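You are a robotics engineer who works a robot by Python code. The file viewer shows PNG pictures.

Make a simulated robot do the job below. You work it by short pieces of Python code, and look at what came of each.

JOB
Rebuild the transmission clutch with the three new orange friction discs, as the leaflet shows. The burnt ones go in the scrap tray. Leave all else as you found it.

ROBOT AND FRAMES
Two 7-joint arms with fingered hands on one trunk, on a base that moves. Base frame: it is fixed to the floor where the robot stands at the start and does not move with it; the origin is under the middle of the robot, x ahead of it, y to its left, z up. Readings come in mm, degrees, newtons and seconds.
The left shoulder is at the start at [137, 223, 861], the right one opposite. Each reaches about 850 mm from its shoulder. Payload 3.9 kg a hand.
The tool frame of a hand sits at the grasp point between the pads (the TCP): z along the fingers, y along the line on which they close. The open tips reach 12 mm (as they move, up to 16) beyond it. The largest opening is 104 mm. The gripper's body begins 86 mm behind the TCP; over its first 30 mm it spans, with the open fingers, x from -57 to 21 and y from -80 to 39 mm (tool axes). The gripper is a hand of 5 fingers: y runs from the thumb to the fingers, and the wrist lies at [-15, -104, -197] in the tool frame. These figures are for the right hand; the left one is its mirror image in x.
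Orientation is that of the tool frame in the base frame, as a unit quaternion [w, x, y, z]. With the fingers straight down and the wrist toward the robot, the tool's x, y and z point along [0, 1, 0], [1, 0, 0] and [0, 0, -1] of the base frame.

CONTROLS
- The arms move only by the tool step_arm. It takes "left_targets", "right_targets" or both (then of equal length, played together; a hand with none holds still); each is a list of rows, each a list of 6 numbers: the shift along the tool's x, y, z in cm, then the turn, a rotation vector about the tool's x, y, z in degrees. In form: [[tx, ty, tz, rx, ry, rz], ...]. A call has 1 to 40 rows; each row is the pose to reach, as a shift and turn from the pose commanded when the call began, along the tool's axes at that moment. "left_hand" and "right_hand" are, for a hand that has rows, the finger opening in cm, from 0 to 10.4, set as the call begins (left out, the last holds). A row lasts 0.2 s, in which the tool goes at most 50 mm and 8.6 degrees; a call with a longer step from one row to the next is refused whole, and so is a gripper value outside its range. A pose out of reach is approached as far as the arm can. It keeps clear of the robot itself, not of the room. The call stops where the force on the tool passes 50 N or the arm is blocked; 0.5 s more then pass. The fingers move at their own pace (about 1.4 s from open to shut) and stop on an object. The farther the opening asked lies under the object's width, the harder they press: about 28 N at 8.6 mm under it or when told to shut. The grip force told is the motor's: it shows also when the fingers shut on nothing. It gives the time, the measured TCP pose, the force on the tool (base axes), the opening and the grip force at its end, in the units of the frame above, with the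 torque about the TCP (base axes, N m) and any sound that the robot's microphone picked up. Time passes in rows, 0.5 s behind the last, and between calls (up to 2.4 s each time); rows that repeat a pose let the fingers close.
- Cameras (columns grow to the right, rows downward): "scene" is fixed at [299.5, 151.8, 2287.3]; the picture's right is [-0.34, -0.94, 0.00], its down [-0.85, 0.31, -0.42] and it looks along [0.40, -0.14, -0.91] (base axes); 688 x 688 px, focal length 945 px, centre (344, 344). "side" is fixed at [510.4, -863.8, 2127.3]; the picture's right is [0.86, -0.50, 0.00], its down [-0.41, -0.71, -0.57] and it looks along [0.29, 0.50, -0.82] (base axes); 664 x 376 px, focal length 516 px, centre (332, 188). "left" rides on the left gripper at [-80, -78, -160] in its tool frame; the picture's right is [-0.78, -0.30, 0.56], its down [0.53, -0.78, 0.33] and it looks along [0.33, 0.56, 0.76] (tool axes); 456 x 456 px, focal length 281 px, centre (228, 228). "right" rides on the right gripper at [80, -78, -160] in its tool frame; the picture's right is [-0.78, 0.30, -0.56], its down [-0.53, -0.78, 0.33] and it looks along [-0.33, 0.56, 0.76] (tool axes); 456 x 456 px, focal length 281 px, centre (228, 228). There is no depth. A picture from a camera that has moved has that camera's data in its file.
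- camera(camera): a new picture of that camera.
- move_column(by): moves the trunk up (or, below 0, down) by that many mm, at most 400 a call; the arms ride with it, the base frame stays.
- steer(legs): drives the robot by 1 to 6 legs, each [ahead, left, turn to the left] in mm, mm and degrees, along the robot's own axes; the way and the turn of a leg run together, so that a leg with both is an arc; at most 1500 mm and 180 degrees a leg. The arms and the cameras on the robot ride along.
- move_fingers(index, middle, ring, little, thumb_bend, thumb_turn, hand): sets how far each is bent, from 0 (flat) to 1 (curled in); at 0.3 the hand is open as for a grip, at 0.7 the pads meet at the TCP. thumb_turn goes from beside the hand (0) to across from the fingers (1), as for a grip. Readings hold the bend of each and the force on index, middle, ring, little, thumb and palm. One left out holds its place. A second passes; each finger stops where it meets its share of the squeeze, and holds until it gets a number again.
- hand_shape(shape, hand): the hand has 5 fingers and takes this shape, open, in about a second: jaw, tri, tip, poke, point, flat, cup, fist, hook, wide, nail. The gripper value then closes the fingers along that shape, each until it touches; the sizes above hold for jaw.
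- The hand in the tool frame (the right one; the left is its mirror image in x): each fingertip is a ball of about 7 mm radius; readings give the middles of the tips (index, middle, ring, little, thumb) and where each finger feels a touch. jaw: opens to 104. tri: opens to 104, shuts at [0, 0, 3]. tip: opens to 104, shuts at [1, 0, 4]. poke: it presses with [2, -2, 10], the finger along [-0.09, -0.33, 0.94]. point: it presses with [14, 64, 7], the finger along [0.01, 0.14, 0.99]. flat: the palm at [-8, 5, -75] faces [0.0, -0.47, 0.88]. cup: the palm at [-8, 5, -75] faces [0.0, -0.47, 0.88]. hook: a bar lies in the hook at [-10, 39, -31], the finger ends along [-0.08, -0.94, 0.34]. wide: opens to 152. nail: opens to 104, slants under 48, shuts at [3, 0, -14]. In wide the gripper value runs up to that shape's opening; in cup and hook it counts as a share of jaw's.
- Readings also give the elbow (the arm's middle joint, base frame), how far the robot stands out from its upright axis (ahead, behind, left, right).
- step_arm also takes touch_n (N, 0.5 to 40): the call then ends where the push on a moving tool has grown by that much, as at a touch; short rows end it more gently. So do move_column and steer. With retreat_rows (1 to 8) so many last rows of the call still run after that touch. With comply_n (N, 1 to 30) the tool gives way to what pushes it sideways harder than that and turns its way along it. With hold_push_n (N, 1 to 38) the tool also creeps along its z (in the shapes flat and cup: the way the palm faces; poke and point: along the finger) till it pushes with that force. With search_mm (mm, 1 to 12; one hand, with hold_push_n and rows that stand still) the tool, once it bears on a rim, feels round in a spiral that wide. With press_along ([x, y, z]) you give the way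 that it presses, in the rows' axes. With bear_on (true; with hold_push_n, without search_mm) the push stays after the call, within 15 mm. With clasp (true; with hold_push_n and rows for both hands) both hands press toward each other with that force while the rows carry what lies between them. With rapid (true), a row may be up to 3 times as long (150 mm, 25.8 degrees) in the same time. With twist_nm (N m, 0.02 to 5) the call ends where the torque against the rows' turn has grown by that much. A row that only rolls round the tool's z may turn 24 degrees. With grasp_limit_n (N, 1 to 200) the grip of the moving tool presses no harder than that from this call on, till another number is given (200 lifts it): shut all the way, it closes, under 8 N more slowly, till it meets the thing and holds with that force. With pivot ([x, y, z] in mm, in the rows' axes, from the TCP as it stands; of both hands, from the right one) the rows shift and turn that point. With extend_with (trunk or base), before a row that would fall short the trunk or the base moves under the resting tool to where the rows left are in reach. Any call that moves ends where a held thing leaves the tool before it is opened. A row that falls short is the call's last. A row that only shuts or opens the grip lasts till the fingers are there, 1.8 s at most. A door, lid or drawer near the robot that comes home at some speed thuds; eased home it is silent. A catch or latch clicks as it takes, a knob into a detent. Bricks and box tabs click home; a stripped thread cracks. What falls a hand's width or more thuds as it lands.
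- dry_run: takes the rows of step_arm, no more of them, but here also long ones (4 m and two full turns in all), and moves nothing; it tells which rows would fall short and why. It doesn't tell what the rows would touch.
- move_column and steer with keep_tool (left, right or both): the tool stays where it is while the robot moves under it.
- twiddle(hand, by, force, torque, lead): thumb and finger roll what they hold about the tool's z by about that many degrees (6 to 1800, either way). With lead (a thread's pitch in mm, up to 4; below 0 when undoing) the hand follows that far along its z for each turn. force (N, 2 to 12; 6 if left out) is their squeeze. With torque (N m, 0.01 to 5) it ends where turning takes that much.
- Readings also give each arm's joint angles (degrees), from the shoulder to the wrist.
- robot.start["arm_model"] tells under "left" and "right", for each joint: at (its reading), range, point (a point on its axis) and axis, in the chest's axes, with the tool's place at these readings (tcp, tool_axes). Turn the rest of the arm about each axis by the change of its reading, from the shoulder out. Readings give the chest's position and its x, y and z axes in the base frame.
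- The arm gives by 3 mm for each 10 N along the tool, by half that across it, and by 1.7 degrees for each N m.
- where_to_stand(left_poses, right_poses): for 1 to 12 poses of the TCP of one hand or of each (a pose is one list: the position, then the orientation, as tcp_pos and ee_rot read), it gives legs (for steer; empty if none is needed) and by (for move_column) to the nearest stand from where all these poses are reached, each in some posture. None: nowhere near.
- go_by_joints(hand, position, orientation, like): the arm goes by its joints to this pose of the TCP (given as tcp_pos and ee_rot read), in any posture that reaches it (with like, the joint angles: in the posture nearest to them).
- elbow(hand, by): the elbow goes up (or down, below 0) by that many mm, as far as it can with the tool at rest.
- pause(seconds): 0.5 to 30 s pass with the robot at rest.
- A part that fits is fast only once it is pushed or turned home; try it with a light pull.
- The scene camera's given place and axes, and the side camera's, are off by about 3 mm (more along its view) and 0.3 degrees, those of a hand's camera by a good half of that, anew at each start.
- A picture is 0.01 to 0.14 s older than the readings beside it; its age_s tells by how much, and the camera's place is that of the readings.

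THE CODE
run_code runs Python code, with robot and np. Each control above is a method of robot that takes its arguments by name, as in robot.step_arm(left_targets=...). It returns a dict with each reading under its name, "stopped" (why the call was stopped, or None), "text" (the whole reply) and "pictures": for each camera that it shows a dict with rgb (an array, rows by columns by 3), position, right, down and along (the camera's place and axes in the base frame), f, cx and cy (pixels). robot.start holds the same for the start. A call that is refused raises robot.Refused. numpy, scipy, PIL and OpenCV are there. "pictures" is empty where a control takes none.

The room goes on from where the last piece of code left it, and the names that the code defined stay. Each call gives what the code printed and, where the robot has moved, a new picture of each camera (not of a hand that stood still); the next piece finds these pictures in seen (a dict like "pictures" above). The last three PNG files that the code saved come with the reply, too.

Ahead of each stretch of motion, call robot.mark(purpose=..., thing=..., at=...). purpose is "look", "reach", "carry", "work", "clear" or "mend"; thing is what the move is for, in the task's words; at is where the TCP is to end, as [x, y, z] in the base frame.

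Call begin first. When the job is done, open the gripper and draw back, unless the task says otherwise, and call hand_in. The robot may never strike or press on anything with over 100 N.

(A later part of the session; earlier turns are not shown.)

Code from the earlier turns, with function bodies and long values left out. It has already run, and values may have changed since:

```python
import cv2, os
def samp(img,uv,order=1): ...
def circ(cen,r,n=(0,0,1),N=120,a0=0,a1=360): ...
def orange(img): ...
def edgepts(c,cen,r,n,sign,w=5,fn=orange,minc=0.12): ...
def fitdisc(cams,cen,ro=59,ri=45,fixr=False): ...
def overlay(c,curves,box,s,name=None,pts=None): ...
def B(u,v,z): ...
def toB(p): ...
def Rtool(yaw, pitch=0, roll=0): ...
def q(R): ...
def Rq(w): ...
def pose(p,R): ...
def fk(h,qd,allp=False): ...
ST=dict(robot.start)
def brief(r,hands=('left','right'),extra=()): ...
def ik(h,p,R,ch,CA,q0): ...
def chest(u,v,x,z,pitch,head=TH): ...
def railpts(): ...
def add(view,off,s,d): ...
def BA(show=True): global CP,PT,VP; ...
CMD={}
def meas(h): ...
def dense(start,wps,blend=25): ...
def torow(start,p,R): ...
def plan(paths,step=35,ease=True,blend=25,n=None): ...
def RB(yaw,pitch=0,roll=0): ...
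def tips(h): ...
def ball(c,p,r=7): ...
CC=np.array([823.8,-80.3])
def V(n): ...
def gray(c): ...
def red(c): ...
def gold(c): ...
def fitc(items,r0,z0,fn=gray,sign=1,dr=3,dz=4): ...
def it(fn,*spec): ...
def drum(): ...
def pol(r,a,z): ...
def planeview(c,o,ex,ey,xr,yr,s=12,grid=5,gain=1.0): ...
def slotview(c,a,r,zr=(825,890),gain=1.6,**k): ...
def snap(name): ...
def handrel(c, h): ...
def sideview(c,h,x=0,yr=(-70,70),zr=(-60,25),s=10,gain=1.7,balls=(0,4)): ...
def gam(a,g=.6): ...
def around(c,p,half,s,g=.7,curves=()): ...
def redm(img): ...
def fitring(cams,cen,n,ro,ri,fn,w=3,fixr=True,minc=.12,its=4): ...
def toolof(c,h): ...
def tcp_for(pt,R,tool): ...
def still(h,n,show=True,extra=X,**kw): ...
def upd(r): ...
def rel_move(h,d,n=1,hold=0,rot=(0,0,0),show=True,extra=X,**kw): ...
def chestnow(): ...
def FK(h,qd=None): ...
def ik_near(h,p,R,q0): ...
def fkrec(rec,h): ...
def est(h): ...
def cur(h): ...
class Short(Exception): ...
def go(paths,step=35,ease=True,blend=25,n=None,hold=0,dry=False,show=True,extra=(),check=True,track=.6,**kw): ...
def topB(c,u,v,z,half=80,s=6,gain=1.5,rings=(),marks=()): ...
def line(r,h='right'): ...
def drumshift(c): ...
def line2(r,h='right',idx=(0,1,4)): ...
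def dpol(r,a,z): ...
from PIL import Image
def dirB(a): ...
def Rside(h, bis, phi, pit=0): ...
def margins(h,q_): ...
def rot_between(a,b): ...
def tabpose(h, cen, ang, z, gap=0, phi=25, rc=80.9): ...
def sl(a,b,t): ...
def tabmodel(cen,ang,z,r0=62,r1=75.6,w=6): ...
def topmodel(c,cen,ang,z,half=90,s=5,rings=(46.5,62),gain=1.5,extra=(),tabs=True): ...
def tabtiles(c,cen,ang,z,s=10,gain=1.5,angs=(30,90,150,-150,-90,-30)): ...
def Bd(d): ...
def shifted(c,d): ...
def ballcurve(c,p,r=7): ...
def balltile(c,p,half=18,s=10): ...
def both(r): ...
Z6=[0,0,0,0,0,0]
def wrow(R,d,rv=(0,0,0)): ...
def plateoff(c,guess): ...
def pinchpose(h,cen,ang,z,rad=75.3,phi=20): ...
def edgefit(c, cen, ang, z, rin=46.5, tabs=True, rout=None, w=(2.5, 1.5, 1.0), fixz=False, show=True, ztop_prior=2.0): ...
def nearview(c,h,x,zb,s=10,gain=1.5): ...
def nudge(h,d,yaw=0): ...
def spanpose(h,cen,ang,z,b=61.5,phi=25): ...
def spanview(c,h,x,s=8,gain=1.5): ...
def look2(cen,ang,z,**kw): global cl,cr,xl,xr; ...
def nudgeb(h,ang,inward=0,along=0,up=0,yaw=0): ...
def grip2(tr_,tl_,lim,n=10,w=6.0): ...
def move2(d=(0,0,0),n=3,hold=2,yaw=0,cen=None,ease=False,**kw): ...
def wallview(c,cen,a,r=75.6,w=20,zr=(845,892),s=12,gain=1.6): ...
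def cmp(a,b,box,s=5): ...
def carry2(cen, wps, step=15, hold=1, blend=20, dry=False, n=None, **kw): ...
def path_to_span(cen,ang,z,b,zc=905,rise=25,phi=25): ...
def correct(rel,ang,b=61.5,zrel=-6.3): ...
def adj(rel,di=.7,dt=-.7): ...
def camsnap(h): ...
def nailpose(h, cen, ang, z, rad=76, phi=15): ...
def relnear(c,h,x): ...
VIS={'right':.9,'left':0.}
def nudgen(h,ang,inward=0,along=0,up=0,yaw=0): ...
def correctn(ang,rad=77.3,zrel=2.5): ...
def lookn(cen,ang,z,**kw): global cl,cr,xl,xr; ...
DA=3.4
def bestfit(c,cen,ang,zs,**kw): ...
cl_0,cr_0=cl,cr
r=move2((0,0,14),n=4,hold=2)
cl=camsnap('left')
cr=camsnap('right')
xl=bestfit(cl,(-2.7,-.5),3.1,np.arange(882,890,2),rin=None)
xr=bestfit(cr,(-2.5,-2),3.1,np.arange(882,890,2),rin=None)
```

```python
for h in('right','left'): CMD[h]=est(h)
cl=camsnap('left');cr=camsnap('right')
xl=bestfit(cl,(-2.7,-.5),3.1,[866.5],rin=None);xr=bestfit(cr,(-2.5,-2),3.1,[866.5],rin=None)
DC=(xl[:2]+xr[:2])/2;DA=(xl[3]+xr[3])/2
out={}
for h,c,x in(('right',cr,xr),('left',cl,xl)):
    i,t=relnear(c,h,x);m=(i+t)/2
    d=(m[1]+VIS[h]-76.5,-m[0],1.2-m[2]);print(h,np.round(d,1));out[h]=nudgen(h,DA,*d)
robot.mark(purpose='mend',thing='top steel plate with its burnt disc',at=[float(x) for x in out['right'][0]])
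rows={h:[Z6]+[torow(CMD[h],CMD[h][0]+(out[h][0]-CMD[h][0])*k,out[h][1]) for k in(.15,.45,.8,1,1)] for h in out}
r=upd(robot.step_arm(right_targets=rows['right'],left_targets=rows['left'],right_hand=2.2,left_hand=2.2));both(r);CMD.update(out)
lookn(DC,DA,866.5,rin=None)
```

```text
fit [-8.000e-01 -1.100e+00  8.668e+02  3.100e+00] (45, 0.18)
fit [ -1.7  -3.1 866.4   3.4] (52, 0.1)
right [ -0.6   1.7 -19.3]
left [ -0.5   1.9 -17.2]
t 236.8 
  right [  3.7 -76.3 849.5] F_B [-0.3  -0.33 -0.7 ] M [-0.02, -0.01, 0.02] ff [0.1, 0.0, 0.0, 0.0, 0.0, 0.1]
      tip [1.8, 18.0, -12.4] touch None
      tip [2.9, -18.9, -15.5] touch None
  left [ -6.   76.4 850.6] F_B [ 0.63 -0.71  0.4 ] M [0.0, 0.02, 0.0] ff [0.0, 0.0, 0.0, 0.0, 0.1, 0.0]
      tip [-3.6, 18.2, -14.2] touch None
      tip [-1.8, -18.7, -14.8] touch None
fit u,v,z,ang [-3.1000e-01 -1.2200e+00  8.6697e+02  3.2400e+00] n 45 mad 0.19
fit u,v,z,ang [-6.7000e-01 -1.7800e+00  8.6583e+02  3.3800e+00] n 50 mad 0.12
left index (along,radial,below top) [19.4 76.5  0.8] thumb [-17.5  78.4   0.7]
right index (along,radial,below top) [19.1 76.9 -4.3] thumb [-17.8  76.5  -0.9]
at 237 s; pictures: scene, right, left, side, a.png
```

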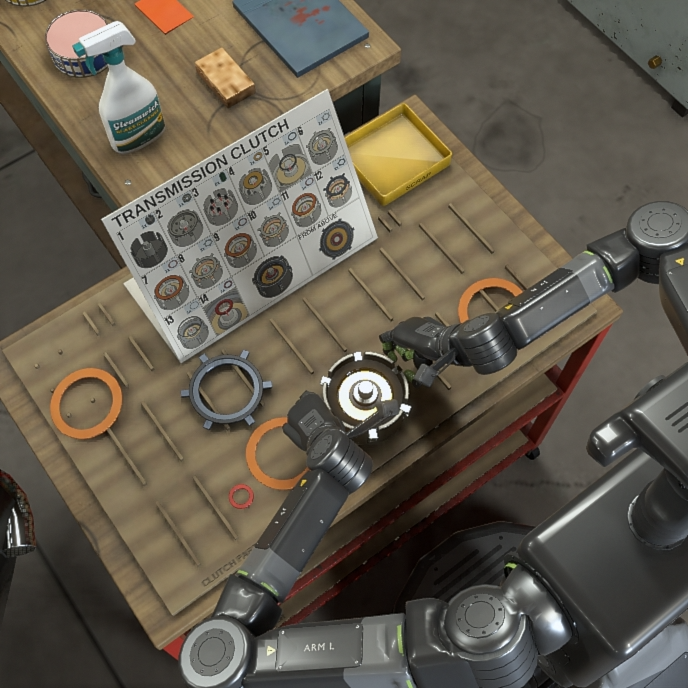

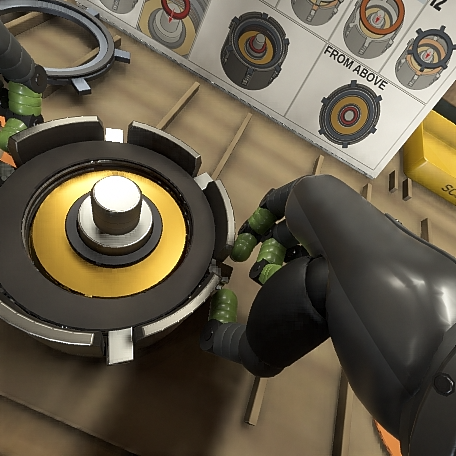

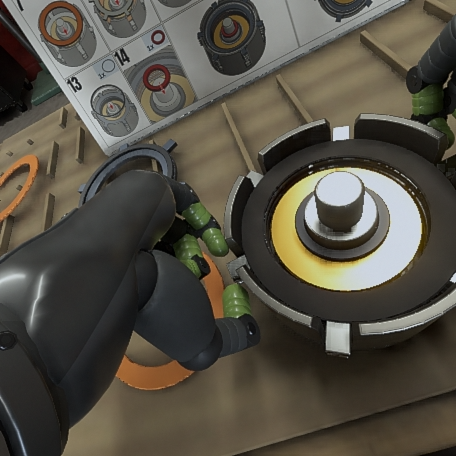

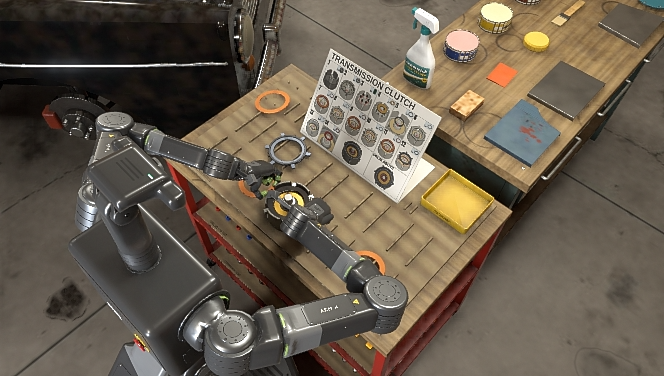

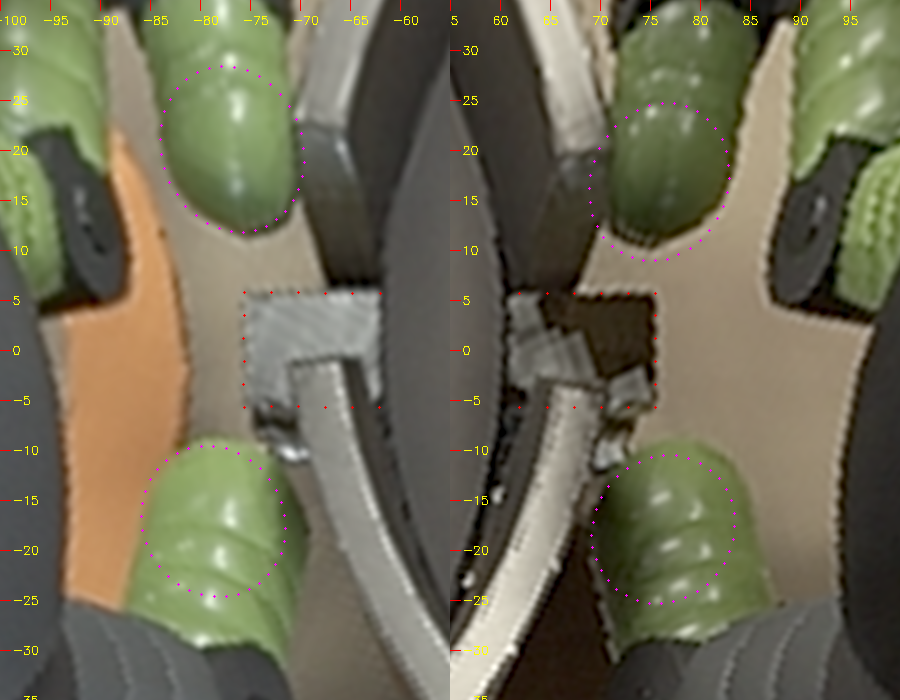

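```python
def short(r):
    s='t%.1f %s'%(r['clock'],r['stopped'] or '')
    for h in('right','left'):
        F=np.array(r.get(h+'_mean force') or r[h+'_contact_force']);fb=toB(np.r_[CC+F[:2],F[2]]).round(1)
        tc=r.get(h+'_touch') or [None]*5;ft=r[h+'_fingertips'];ff=r[h+'_finger forces']
        s+='\n  %s z%.1f F%s | I %s %s %s | T %s %s %s'%(h[0],r[h+'_tcp_pos'][2],fb,ff[0],ft[0],tc[0],ff[4],ft[4],tc[4])
    print(s)
robot.mark(purpose='reach',thing='top steel plate with its burnt disc',at=[float(x) for x in CMD['right'][0]])
r=grip2(nudgen('right',DA,1.0,-.6,1.5),nudgen('left',DA,1.0,-.9,.8),6.0,n=11,w=0)
cl_0=camsnap('left');cr_0=camsnap('right')
robot.mark(purpose='carry',thing='top steel plate with its burnt disc',at=[float(x) for x in CMD['right'][0]+[0,0,8]])
r=go({h:[nudgen(h,DA,0,0,8)] for h in('right','left')},n=3,hold=1,ease=False,track=0,show=False);short(r)
seq=[(camsnap('left'),camsnap('right'))]
for k in range(3):
    r=upd(robot.pause(seconds=.6));short(r);seq.append((camsnap('left'),camsnap('right')))
    if r['stopped']: break
def tile(c,box,s=6): 
    x0,y0,x1,y1=box;return cv2.resize(gam(np.ascontiguousarray(c['rgb'][y0:y1,x0:x1]),.75),None,fx=s,fy=s,interpolation=cv2.INTER_CUBIC)
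S=[(cl_0,cr_0)]+seq
Image.fromarray(np.vstack([np.hstack([tile(a,(215,235,275,310)) for a,b in S]),np.hstack([tile(b,(190,235,250,310)) for a,b in S])])).save('/tmp/g.png')
```

```text
t 239.1 
  right [  2.1 -74.5 852.8] F_B [-1.26 -1.14  1.94] M [0.01, -0.01, -0.04] ff [3.3, 0.1, 0.0, 0.0, 4.8, 0.0]
      tip [3.9, 3.4, -14.7] touch [6.2, 1.2, -11.0]
      tip [1.9, -9.8, -17.0] touch [2.6, -3.9, -11.2]
  left [ -5.7  75.1 854.5] F_B [0.95 1.43 1.77] M [0.0, 0.01, -0.02] ff [7.6, 0.0, 0.0, 0.0, 5.6, 0.0]
      tip [-3.3, 8.9, -12.6] touch [-2.5, 3.6, -8.4]
      tip [-3.2, -12.7, -16.5] touch [-1.7, -6.8, -9.6]
right [-2.7  1.   0.9] [-1.7, -2.0, 3.1] 1.3 5.2
left [0.1 1.2 1. ] [1.7, 2.3, 3.1] 5.8 5.7
t240.7 stopped in row 4 (right hand): the held thing left the tool; the commanded pose is now the measured one
  r z859.9 F[-0.6 -1.1 -0.7] | I 0.1 [3.2, 3.4, -13.7] None | T 0.0 [2.1, -6.8, -14.5] None
  l z859.8 F[ 0.4  0.6 -0.3] | I 0.0 [-4.8, 3.9, -15.5] None | T 0.1 [-2.2, -7.8, -16.0] None
t241.3 
  r z860.0 F[-0.3 -0.4  0. ] | I 0.0 [3.2, 3.4, -13.7] None | T 0.1 [2.1, -6.8, -14.5] None
  l z860.0 F[-0.1  1.3  0.3] | I 0.1 [-4.2, 2.8, -14.0] None | T 0.1 [-2.2, -7.8, -16.0] None
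t241.9 
  r z859.9 F[-0.2 -0.7  0. ] | I 0.0 [3.2, 3.4, -13.7] None | T 0.1 [2.1, -6.8, -14.5] None
  l z859.9 F[-0.4  1.2  0.2] | I 0.0 [-4.2, 2.8, -14.0] None | T 0.1 [-2.2, -7.8, -16.0] None
t242.5 
  r z859.9 F[-0.5 -0.8  0.3] | I 0.0 [3.2, 3.4, -13.7] None | T 0.0 [2.1, -6.8, -14.5] None
  l z859.9 F[-0.4  1.2  0.2] | I 0.0 [-4.2, 2.8, -14.0] None | T 0.0 [-2.2, -7.8, -16.0] None
at 242 s; pictures: scene, right, left, side, g.png
```

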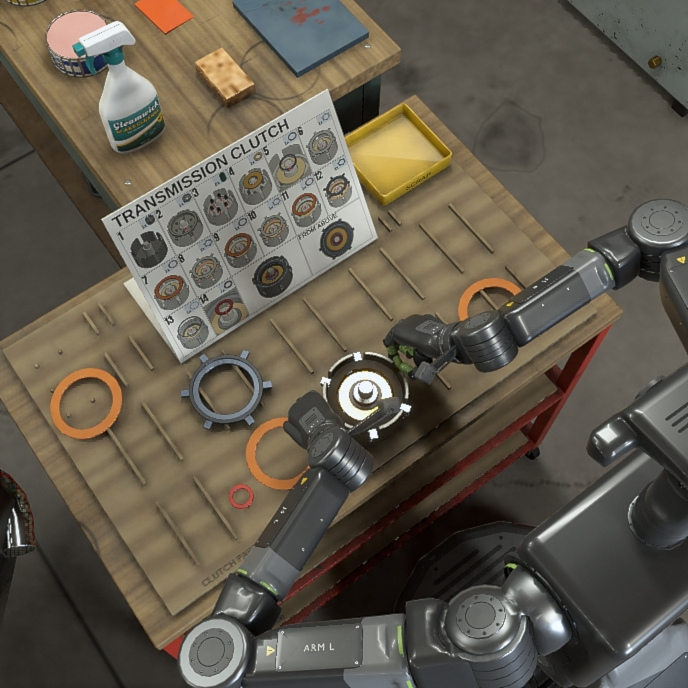

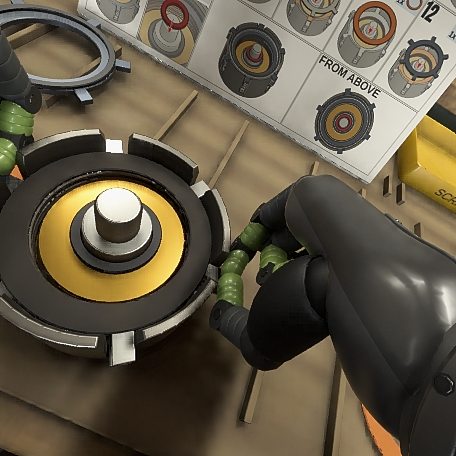

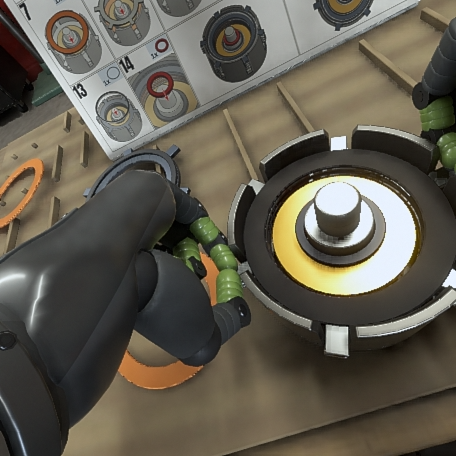

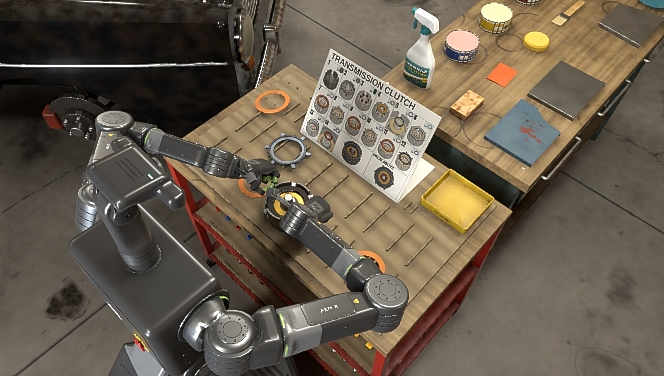

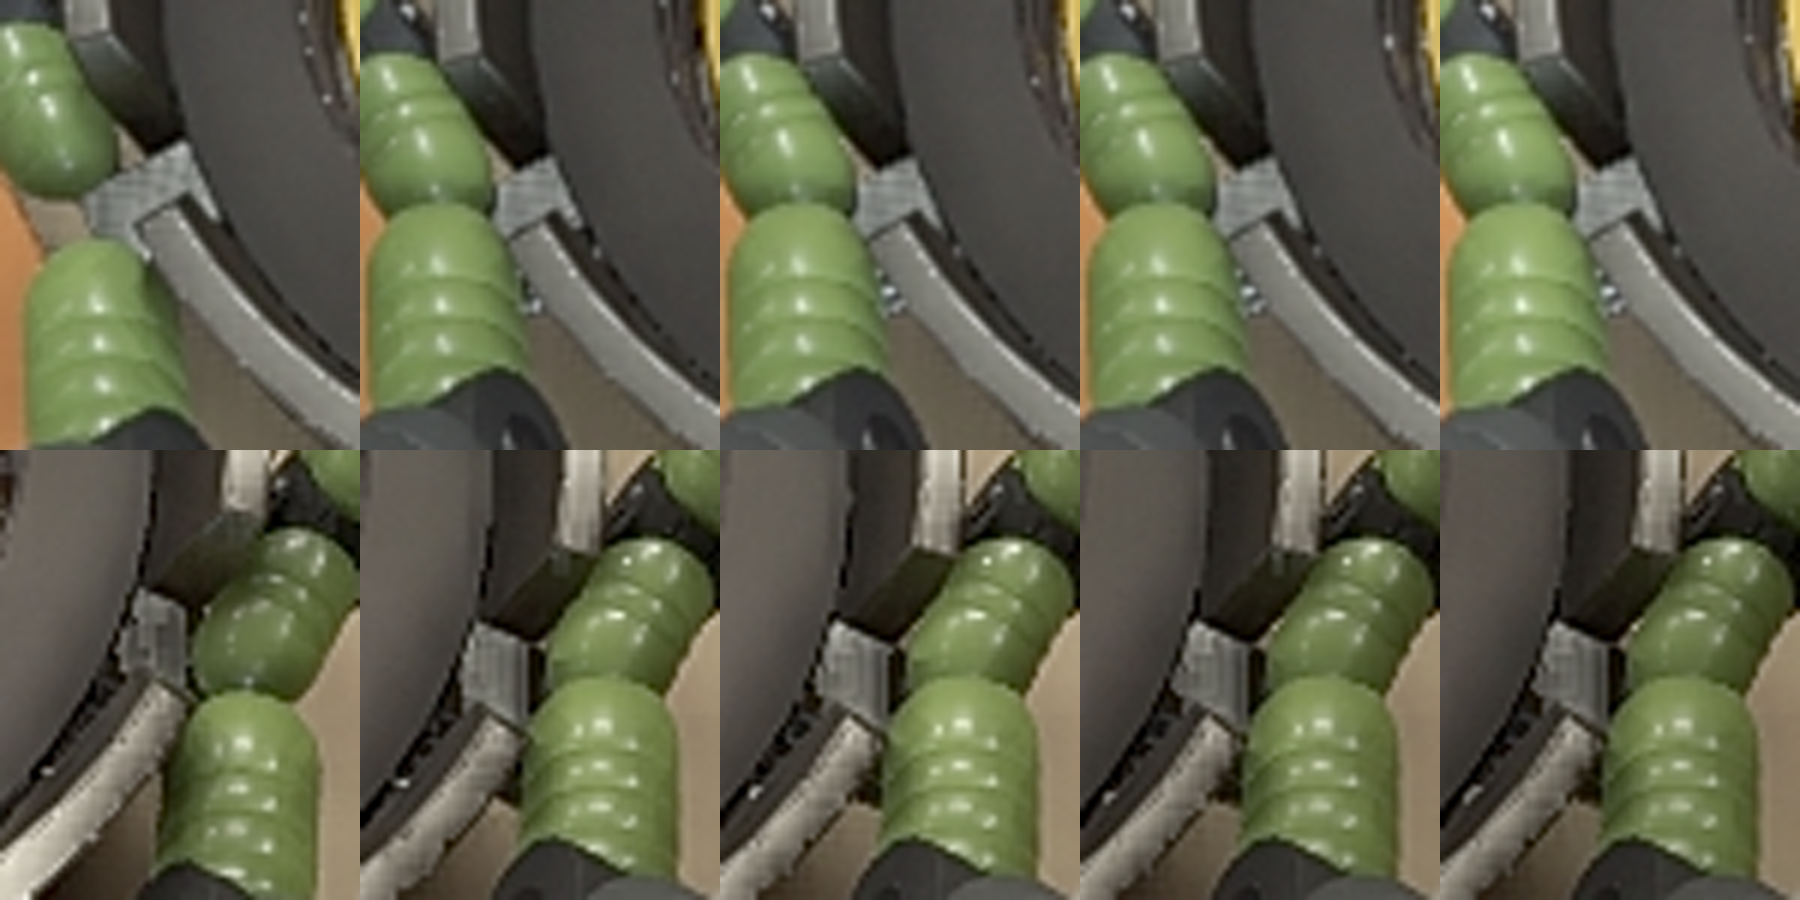

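```python
ch,CA=chestnow()
for phi in (35,42,48):
    print(phi)
    for (u,v,z,a) in [(-2,-2,845,3),(-2,-2,860,3),(-2,-2,912,3),(155,0,822,30),(155,-170,822,30),(155,-170,900,30),(0,-165,822,30),(0,-165,900,30),(155,170,822,30)]:
        out=[]
        for h in('right','left'):
            p,R=spanpose(h,(u,v),a,z,63,phi)
            x,e,m=ik(h,p,R,ch,CA,np.array(ST[h+'_joint angles']))
            out.append(f'{h[0]} e{e:5.1f} m{m:5.1f} q{np.round(x).astype(int)}')
        print('  ',(u,v,z,a),*out)
```

```text
35
   (-2, -2, 845, 3) r e  0.0 m 20.8 q[ 28  17 -58 123  -8 -90 101] l e  0.0 m 46.4 q[ 44  49 -50  98  87 -50  13]
   (-2, -2, 860, 3) r e  0.0 m 19.4 q[ 34  19 -62 125  -4 -93 105] l e  0.0 m 45.1 q[ 46  50 -50  99  88 -51  14]
   (-2, -2, 912, 3) r e  0.0 m 13.2 q[  47   20  -66  129    6 -102  112] l e  0.0 m 41.7 q[ 54  53 -54 102  91 -52  20]
   (155, 0, 822, 30) r e  0.0 m 46.0 q[ 60  23 -69  78  43 -42  70] l e  0.0 m 62.9 q[ 60  42 -71  81  68 -33  48]
   (155, -170, 822, 30) r e  0.0 m 62.9 q[ 61  44 -73  81  71 -32  47] l e  0.0 m 43.1 q[ 58  20 -67  77  41 -43  69]
   (155, -170, 900, 30) r e  0.0 m 56.5 q[ 60  45 -58  88  68 -47  47] l e  0.0 m 44.9 q[ 65  22 -65  84  46 -52  70]
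   (0, -165, 822, 30) r e  0.0 m 27.2 q[ 42  61 -64 117  40 -36  76] l e  0.0 m 30.8 q[ 42  31 -65 113  21 -59  86]
   (0, -165, 900, 30) r e  0.0 m 20.4 q[ 48  64 -58 124  51 -45  74] l e  0.0 m 24.2 q[ 54  33 -66 120  30 -67  91]
   (155, 170, 822, 30) r e  0.0 m 19.9 q[ 66  -3 -77  56  36 -41  82] l e  0.0 m 65.0 q[ 47  48 -43  67  91 -46   6]
42
   (-2, -2, 845, 3) r e  0.0 m 19.5 q[ 25  21 -58 124 -10 -82 107] l e  0.0 m 50.6 q[ 40  47 -44  93  94 -52   7]
   (-2, -2, 860, 3) r e  0.0 m 17.9 q[ 27  20 -58 126  -9 -85 106] l e  0.0 m 49.2 q[ 43  49 -47  95  96 -51   9]
   (-2, -2, 912, 3) r e  0.0 m 13.4 q[ 43  23 -66 131   2 -94 116] l e  0.0 m 45.3 q[ 49  51 -47  99  97 -54  15]
   (155, 0, 822, 30) r e  0.0 m 48.0 q[ 59  25 -71  78  48 -33  70] l e  0.0 m 63.8 q[ 52  41 -59  79  76 -33  37]
   (155, -170, 822, 30) r e  0.0 m 65.5 q[ 54  43 -62  79  80 -31  35] l e  0.0 m 44.8 q[ 56  22 -66  77  46 -36  67]
   (155, -170, 900, 30) r e  0.0 m 58.2 q[ 58  46 -57  86  76 -41  43] l e  0.0 m 46.2 q[ 61  23 -62  84  48 -46  69]
   (0, -165, 822, 30) r e  0.0 m 29.7 q[ 37  62 -61 114  46 -27  72] l e  0.0 m 31.5 q[ 34  31 -57 113  22 -52  82]
   (0, -165, 900, 30) r e  0.0 m 22.3 q[ 49  67 -62 122  54 -34  75] l e  0.0 m 24.1 q[ 48  34 -61 120  29 -60  90]
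   (155, 170, 822, 30) r e  0.0 m 22.2 q[ 63  -1 -75  57  36 -34  83] l e  0.0 m 60.1 q[ 46  47 -40  62 101 -47  -1]
48
   (-2, -2, 845, 3) r e  0.0 m 19.2 q[ 18  20 -53 125 -14 -73 105] l e  0.0 m 54.4 q[ 36  44 -38  90  99 -56   3]
   (-2, -2, 860, 3) r e  0.0 m 17.5 q[ 22  22 -55 127 -12 -76 108] l e  0.0 m 52.9 q[ 41  48 -45  91 104 -52   4]
   (-2, -2, 912, 3) r e  0.0 m 12.3 q[ 32  22 -58 132  -5 -87 111] l e  0.0 m 48.5 q[ 47  51 -46  96 104 -54  11]
   (155, 0, 822, 30) r e  0.0 m 48.7 q[ 56  26 -69  76  54 -28  66] l e  0.0 m 63.3 q[ 49  40 -56  76  86 -31  28]
   (155, -170, 822, 30) r e  0.0 m 66.1 q[ 51  43 -60  76  93 -29  25] l e  0.0 m 45.9 q[ 55  23 -66  75  51 -29  65]
   (155, -170, 900, 30) r e  0.0 m 60.1 q[ 54  46 -54  84  84 -38  37] l e  0.0 m 47.6 q[ 59  25 -61  83  51 -40  68]
   (0, -165, 822, 30) r e  0.0 m 32.3 q[ 32  62 -56 112  56 -21  64] l e  0.0 m 32.6 q[ 29  31 -53 111  25 -45  79]
   (0, -165, 900, 30) r e  0.0 m 24.2 q[ 46  68 -62 120  59 -26  72] l e  0.0 m 24.5 q[ 42  35 -56 119  30 -54  88]
   (155, 170, 822, 30) r e  0.0 m 23.5 q[ 60   1 -73  57  36 -29  83] l e  0.0 m 55.4 q[ 43  43 -30  57 102 -52  -6]
at 242 s; pictures: none, as the robot has not moved
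```

```python
for h in('right','left'): CMD[h]=est(h)
TIPS={'right':(np.array([-.5,38.7,4.0]),np.array([.3,-38.7,3.2])),'left':(np.array([.3,38.7,4.0]),np.array([-.5,-38.7,3.2]))}
DC=np.array([-1.3,-1.8]);DA=3.3;PHI=42
paths={}
for h in('right','left'):
    p,R=spanpose(h,DC,DA,860,78,PHI);p0,R0=CMD[h];bis=(-90 if h=='right' else 90)+DA
    paths[h]=[(p0+[0,0,10]+16*dirB(bis),R0),(p+[0,0,14]+12*dirB(bis-15),sl(R0,R,.8)),(p,R)]
robot.mark(purpose='mend',thing='top steel plate with its burnt disc',at=[float(x) for x in paths['right'][-1][0]])
r=go(paths,n=11,hold=1,blend=10,track=0,show=False,right_hand=6.3,left_hand=6.3,grasp_limit_n=1);both(r);print(r['right_grip_width'],r['left_grip_width'],r['right_elbow'],r['left_elbow'])
def nominal(c,h):
    c['tips']=c['tips'].copy();c['tips'][0]=c['tcp']+c['R'].apply(TIPS[h][0]);c['tips'][4]=c['tcp']+c['R'].apply(TIPS[h][1]);return c
def look3(cen,ang,zs,nom=True,**kw):
    global cl,cr,xl,xr
    cl=camsnap('left');cr=camsnap('right')
    if nom: nominal(cl,'left');nominal(cr,'right')
    xl=bestfit(cl,np.array(cen)+[0,.9],ang,np.atleast_1d(zs),**kw);xr=bestfit(cr,np.array(cen)+[0,-.9],ang,np.atleast_1d(zs),**kw)
    a,rl=spanview(cl,'left',xl);b,rr=spanview(cr,'right',xr)
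    Image.fromarray(np.hstack([a,b])).save('/tmp/a.png');return rl,rr
rel=look3(DC,DA,866.5,rin=None)
```

```text
t 245.1 
  right [-37.1 -73.8 862.7] F_B [ 0.08  0.29 -0.4 ] M [0.02, -0.01, 0.0] ff [0.0, 0.1, 0.1, 0.0, 0.0, 0.0]
      tip [0.1, 38.4, -2.5] touch None
      tip [-0.2, -38.8, -3.9] touch None
  left [ 37.   71.9 861.2] F_B [ 0.48 -0.14  0.8 ] M [0.04, 0.01, 0.01] ff [0.1, 0.1, 0.0, 0.0, 0.0, 0.0]
      tip [0.0, 38.3, -3.0] touch None
      tip [-0.1, -39.7, -3.5] touch None
63.0 63.1 [784.9, -567.1, 995.7] [473.7, 234.8, 1046.7]
fit [-1.400e+00  5.000e-01  8.671e+02  4.000e+00] (54, 0.12)
fit [ -3.   -2.3 866.1   3.6] (57, 0.39)
left index (c,b,vs top) [42.8 78.4 -7.1] thumb [-34.6  79.3  -7.1]
right index (c,b,vs top) [40.8 77.6 -6.7] thumb [-36.7  77.2  -6.6]
at 245 s; pictures: scene, right, left, side, a.png
```

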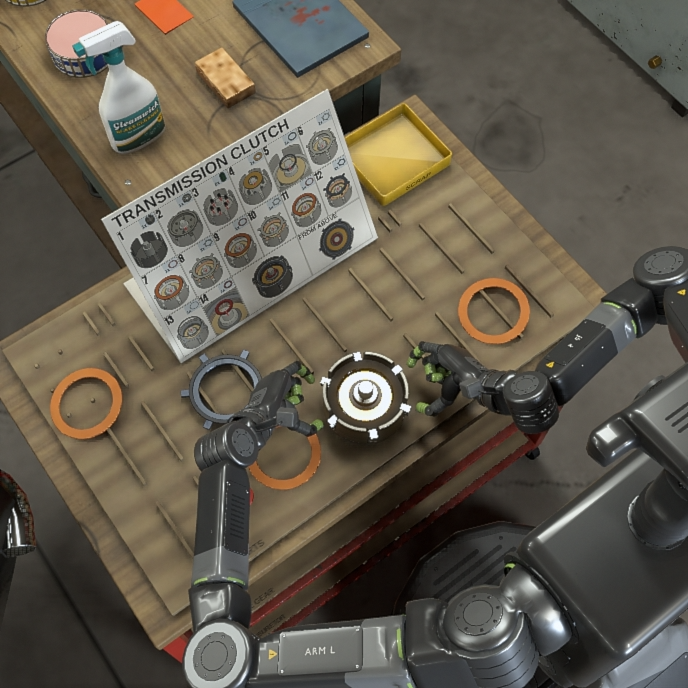

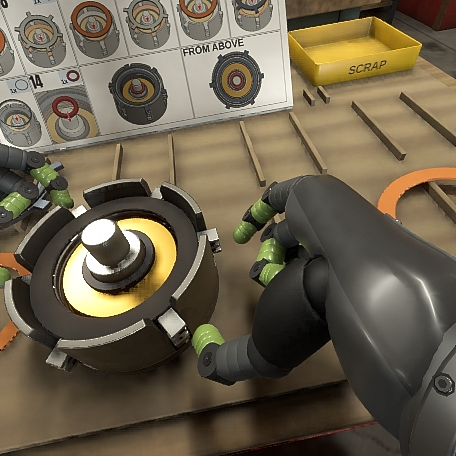

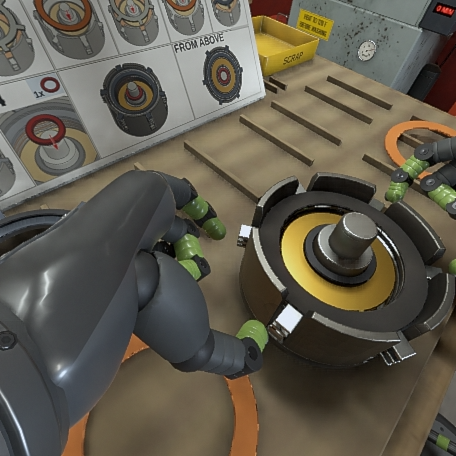

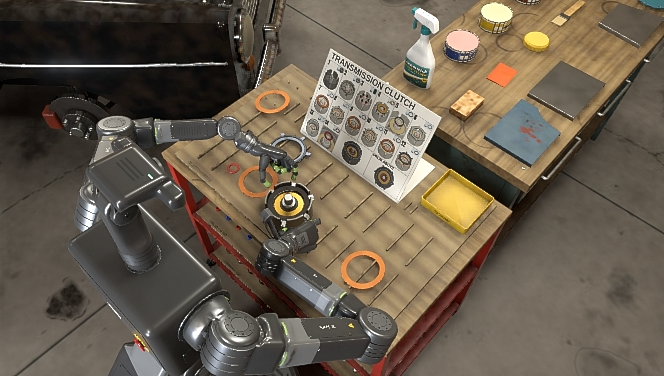

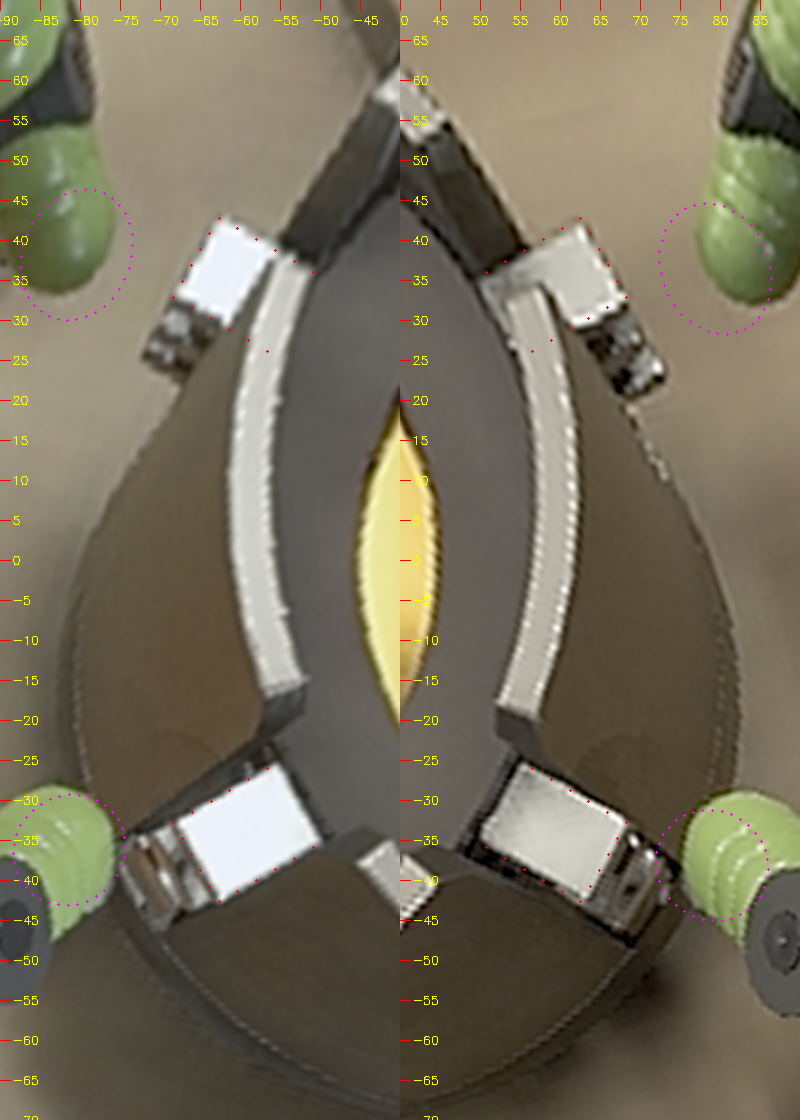

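```python
for h in('right','left'): r=upd(robot.hand_shape(shape='tip',hand=h))
tr_,tl_=correct(rel,3.8,76,-7)
r=go({'right':[tr_],'left':[tl_]},n=2,hold=4,ease=False,track=0,show=False,right_hand=6.3,left_hand=6.3,grasp_limit_n=20);both(r);print(r['right_grip_width'],r['left_grip_width'])
DA=3.8
rel=look3(DC,DA,866.5,rin=None)
```

```text
left in 2.8 along -4.1 up 0.1 yaw 0.7
right in 1.4 along -2.0 up -0.3 yaw 0.3
t 248.6 
  right [-37.1 -73.1 862.8] F_B [0.06 0.24 0.02] M [0.01, -0.02, -0.01] ff [0.0, 0.1, 0.0, 0.0, 0.0, 0.1]
      tip [0.4, 38.3, 4.1] touch None
      tip [0.1, -39.1, 2.3] touch None
  left [ 31.6  71.1 862.8] F_B [-0.12 -0.02  0.05] M [0.0, 0.01, 0.0] ff [0.0, 0.0, 0.1, 0.0, 0.1, 0.1]
      tip [0.4, 38.7, 4.0] touch None
      tip [0.9, -39.2, 2.7] touch None
62.3 64.6
fit [ -1.4   1.5 867.3   3.9] (58, 0.16)
fit [ -2.9  -3.3 865.4   4.2] (58, 0.18)
left index (c,b,vs top) [38.2 75.1 -6.8] thumb [-39.2  75.1  -6.5]
right index (c,b,vs top) [38.3 77.3 -6. ] thumb [-39.1  76.   -5.8]
at 249 s; pictures: scene, left, side, a.png
```

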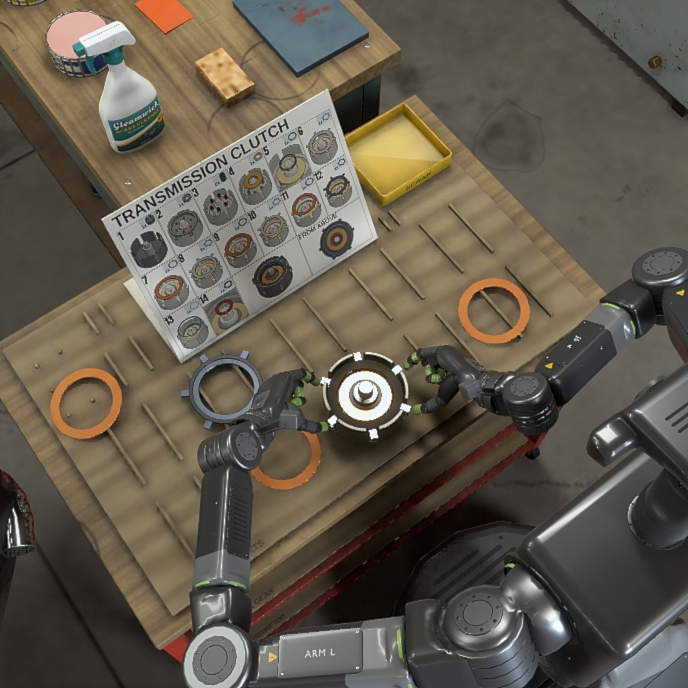

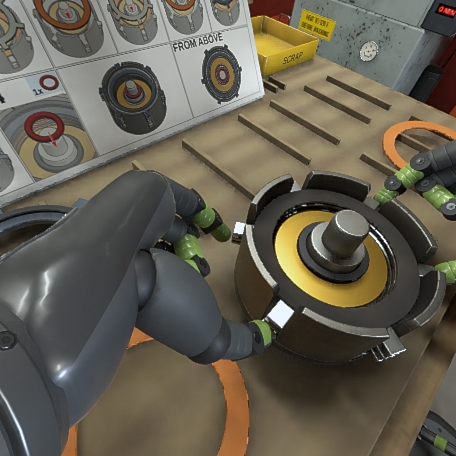

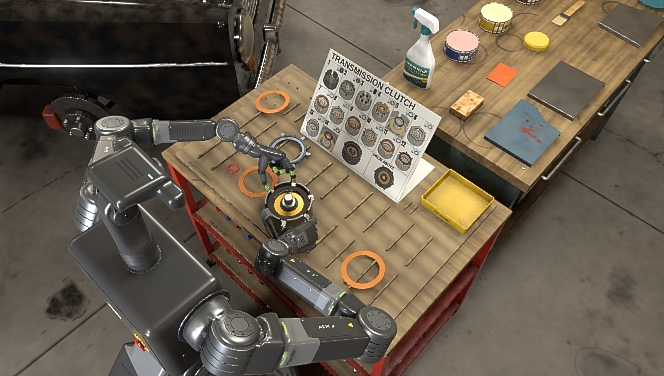

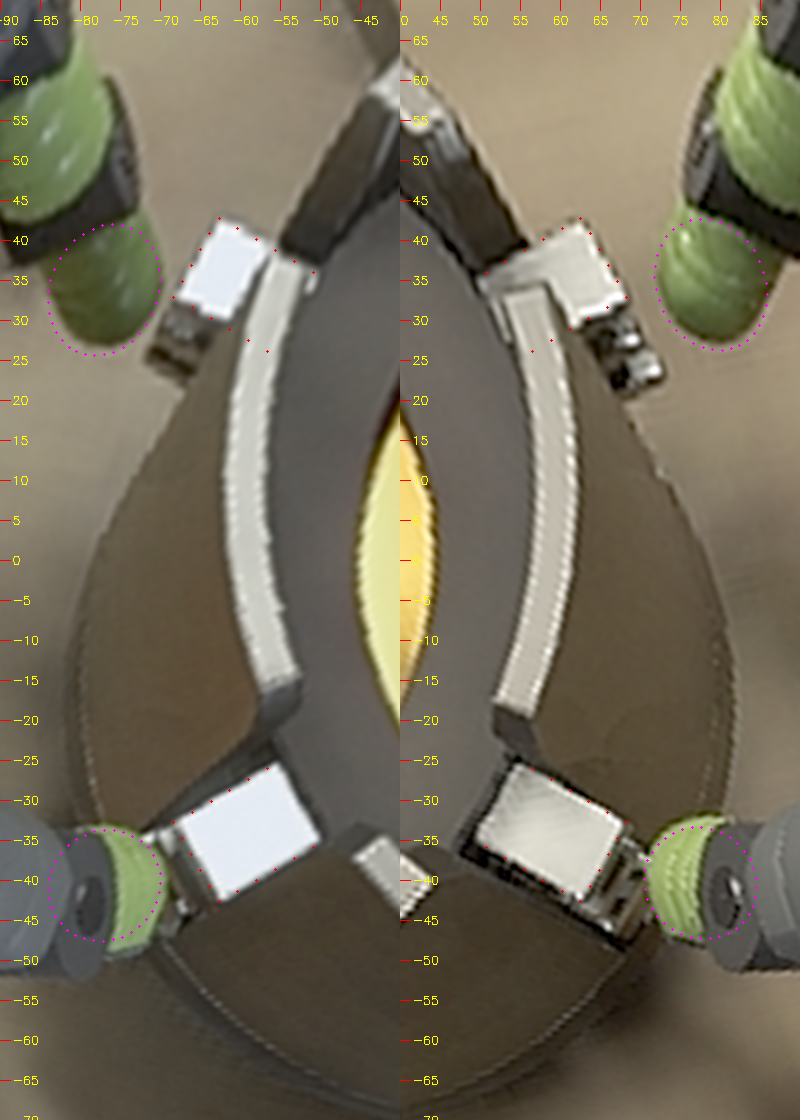

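```python
from PIL import Image
cs={c:robot.camera(camera=c)['pictures'][c] for c in ['scene','side','left','right']}
a=Image.fromarray(cs['scene']['rgb']).resize((1032,1032),Image.LANCZOS);a.save('/tmp/s1.png')
im=Image.new('RGB',(1368,684))
im.paste(Image.fromarray(cs['left']['rgb']).resize((684,684),Image.LANCZOS),(0,0))
im.paste(Image.fromarray(cs['right']['rgb']).resize((684,684),Image.LANCZOS),(684,0))
im.save('/tmp/s2.png')
Image.fromarray(cs['side']['rgb']).resize((1328,752),Image.LANCZOS).save('/tmp/s3.png')
```

```text
at 249 s; pictures: s1.png, s2.png, s3.png
```

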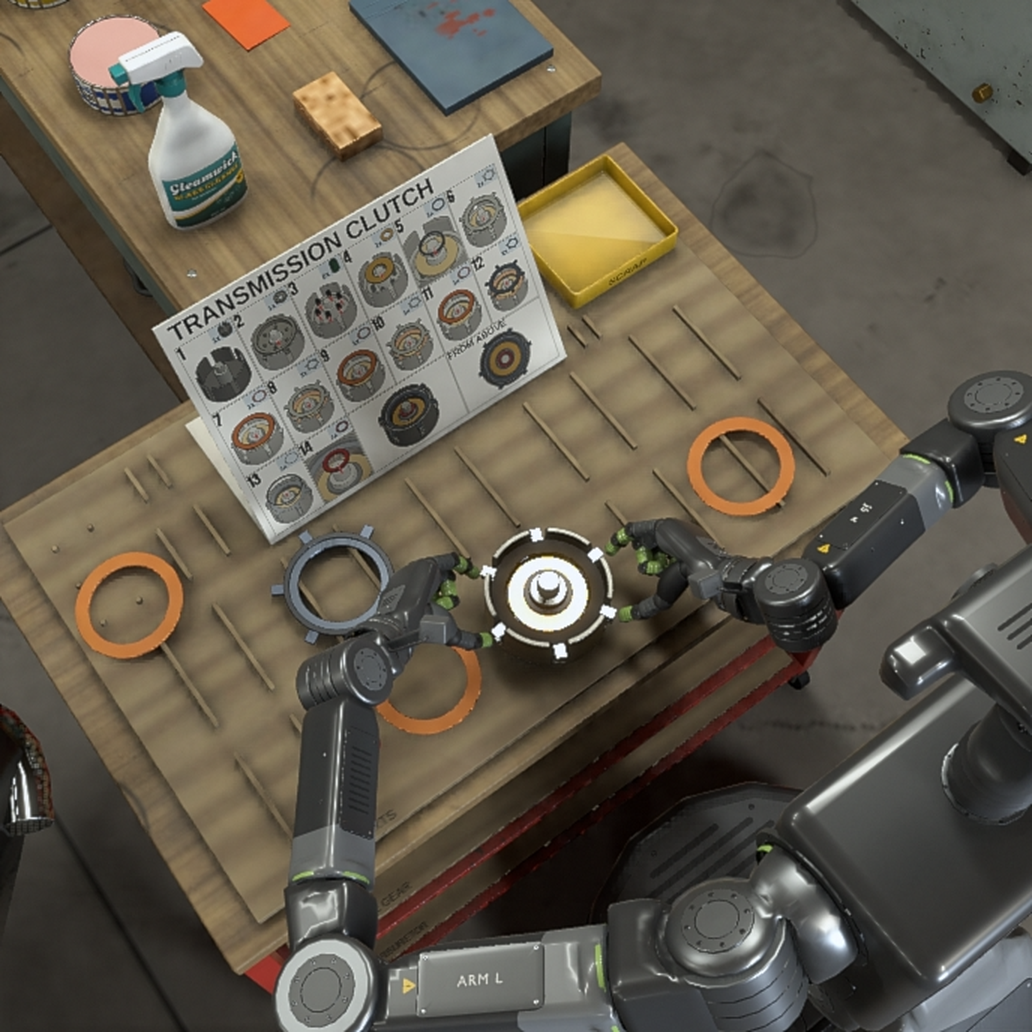

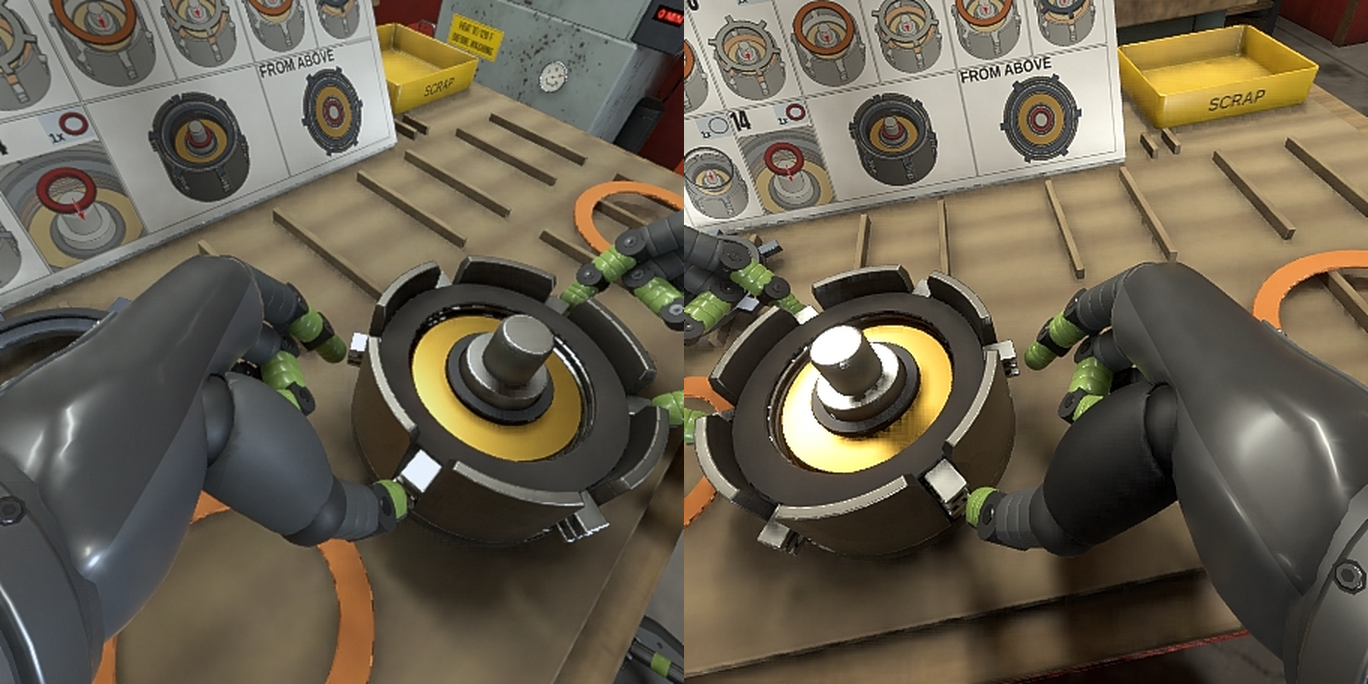

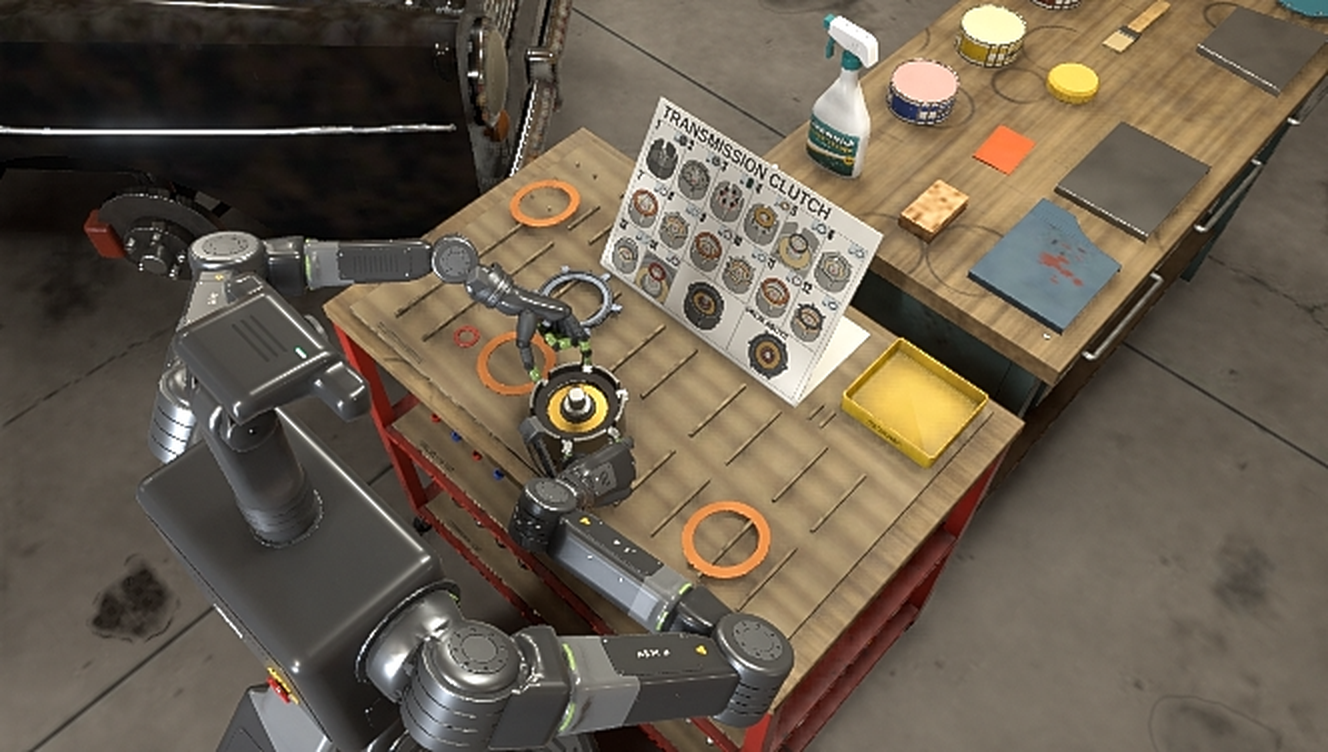

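```python
tr_,tl_=correct(adj(rel),DA,62.8,-7)
robot.mark(purpose='reach',thing='top steel plate with burnt friction disc',at=[float(x) for x in tr_[0]])
r=go({'right':[tr_],'left':[tl_]},n=4,hold=2,ease=False,track=0,show=False,grasp_limit_n=1)
short(r)
for h in('right','left'): print(h,(toB(est(h)[0])-toB(CMD[h][0])).round(1) if h in CMD else 'no cmd',r[h+'_grip_width'],r[h+'_finger_force'],r[h+'_finger forces'])
rel=look3(DC,DA,[866.5,870],rin=None)
```

```text
left in 12.3 along 0.5 up -0.3 yaw -1.0
right in 13.9 along 0.4 up -1.1 yaw 2.0
t250.3 
  r z861.0 F[-2.3 -5.2  1.5] | I 3.5 [-1.4, 41.2, 3.9] [0.7, 40.9, 4.9] | T 2.1 [-1.7, -40.7, 3.3] [1.0, -38.4, 4.9]
  l z864.9 F[2.8 5.3 3.3] | I 3.6 [0.7, 41.3, 3.9] [-0.4, 40.2, 6.6] | T 3.4 [0.8, -40.4, 3.0] [0.7, -37.9, 6.4]
right [ 0.1 -1.1 -0.1] 64.5 1.0 [3.5, 0.0, 0.1, 0.1, 2.1, 0.0]
left [3.1 2.1 2.6] 66.7 0.8 [3.6, 0.1, 0.1, 0.0, 3.4, 0.0]
fit [ -1.9   0.  866.4   3.1] (56, 0.18)
fit [ -0.9  -2.9 865.7   3.2] (52, 0.13)
left index (c,b,vs top) [38.7 66.7 -3.6] thumb [-38.7  66.5  -3.7]
right index (c,b,vs top) [38.5 62.  -7.3] thumb [-38.8  64.4  -7.2]
at 250 s; pictures: scene, right, left, side, a.png
```

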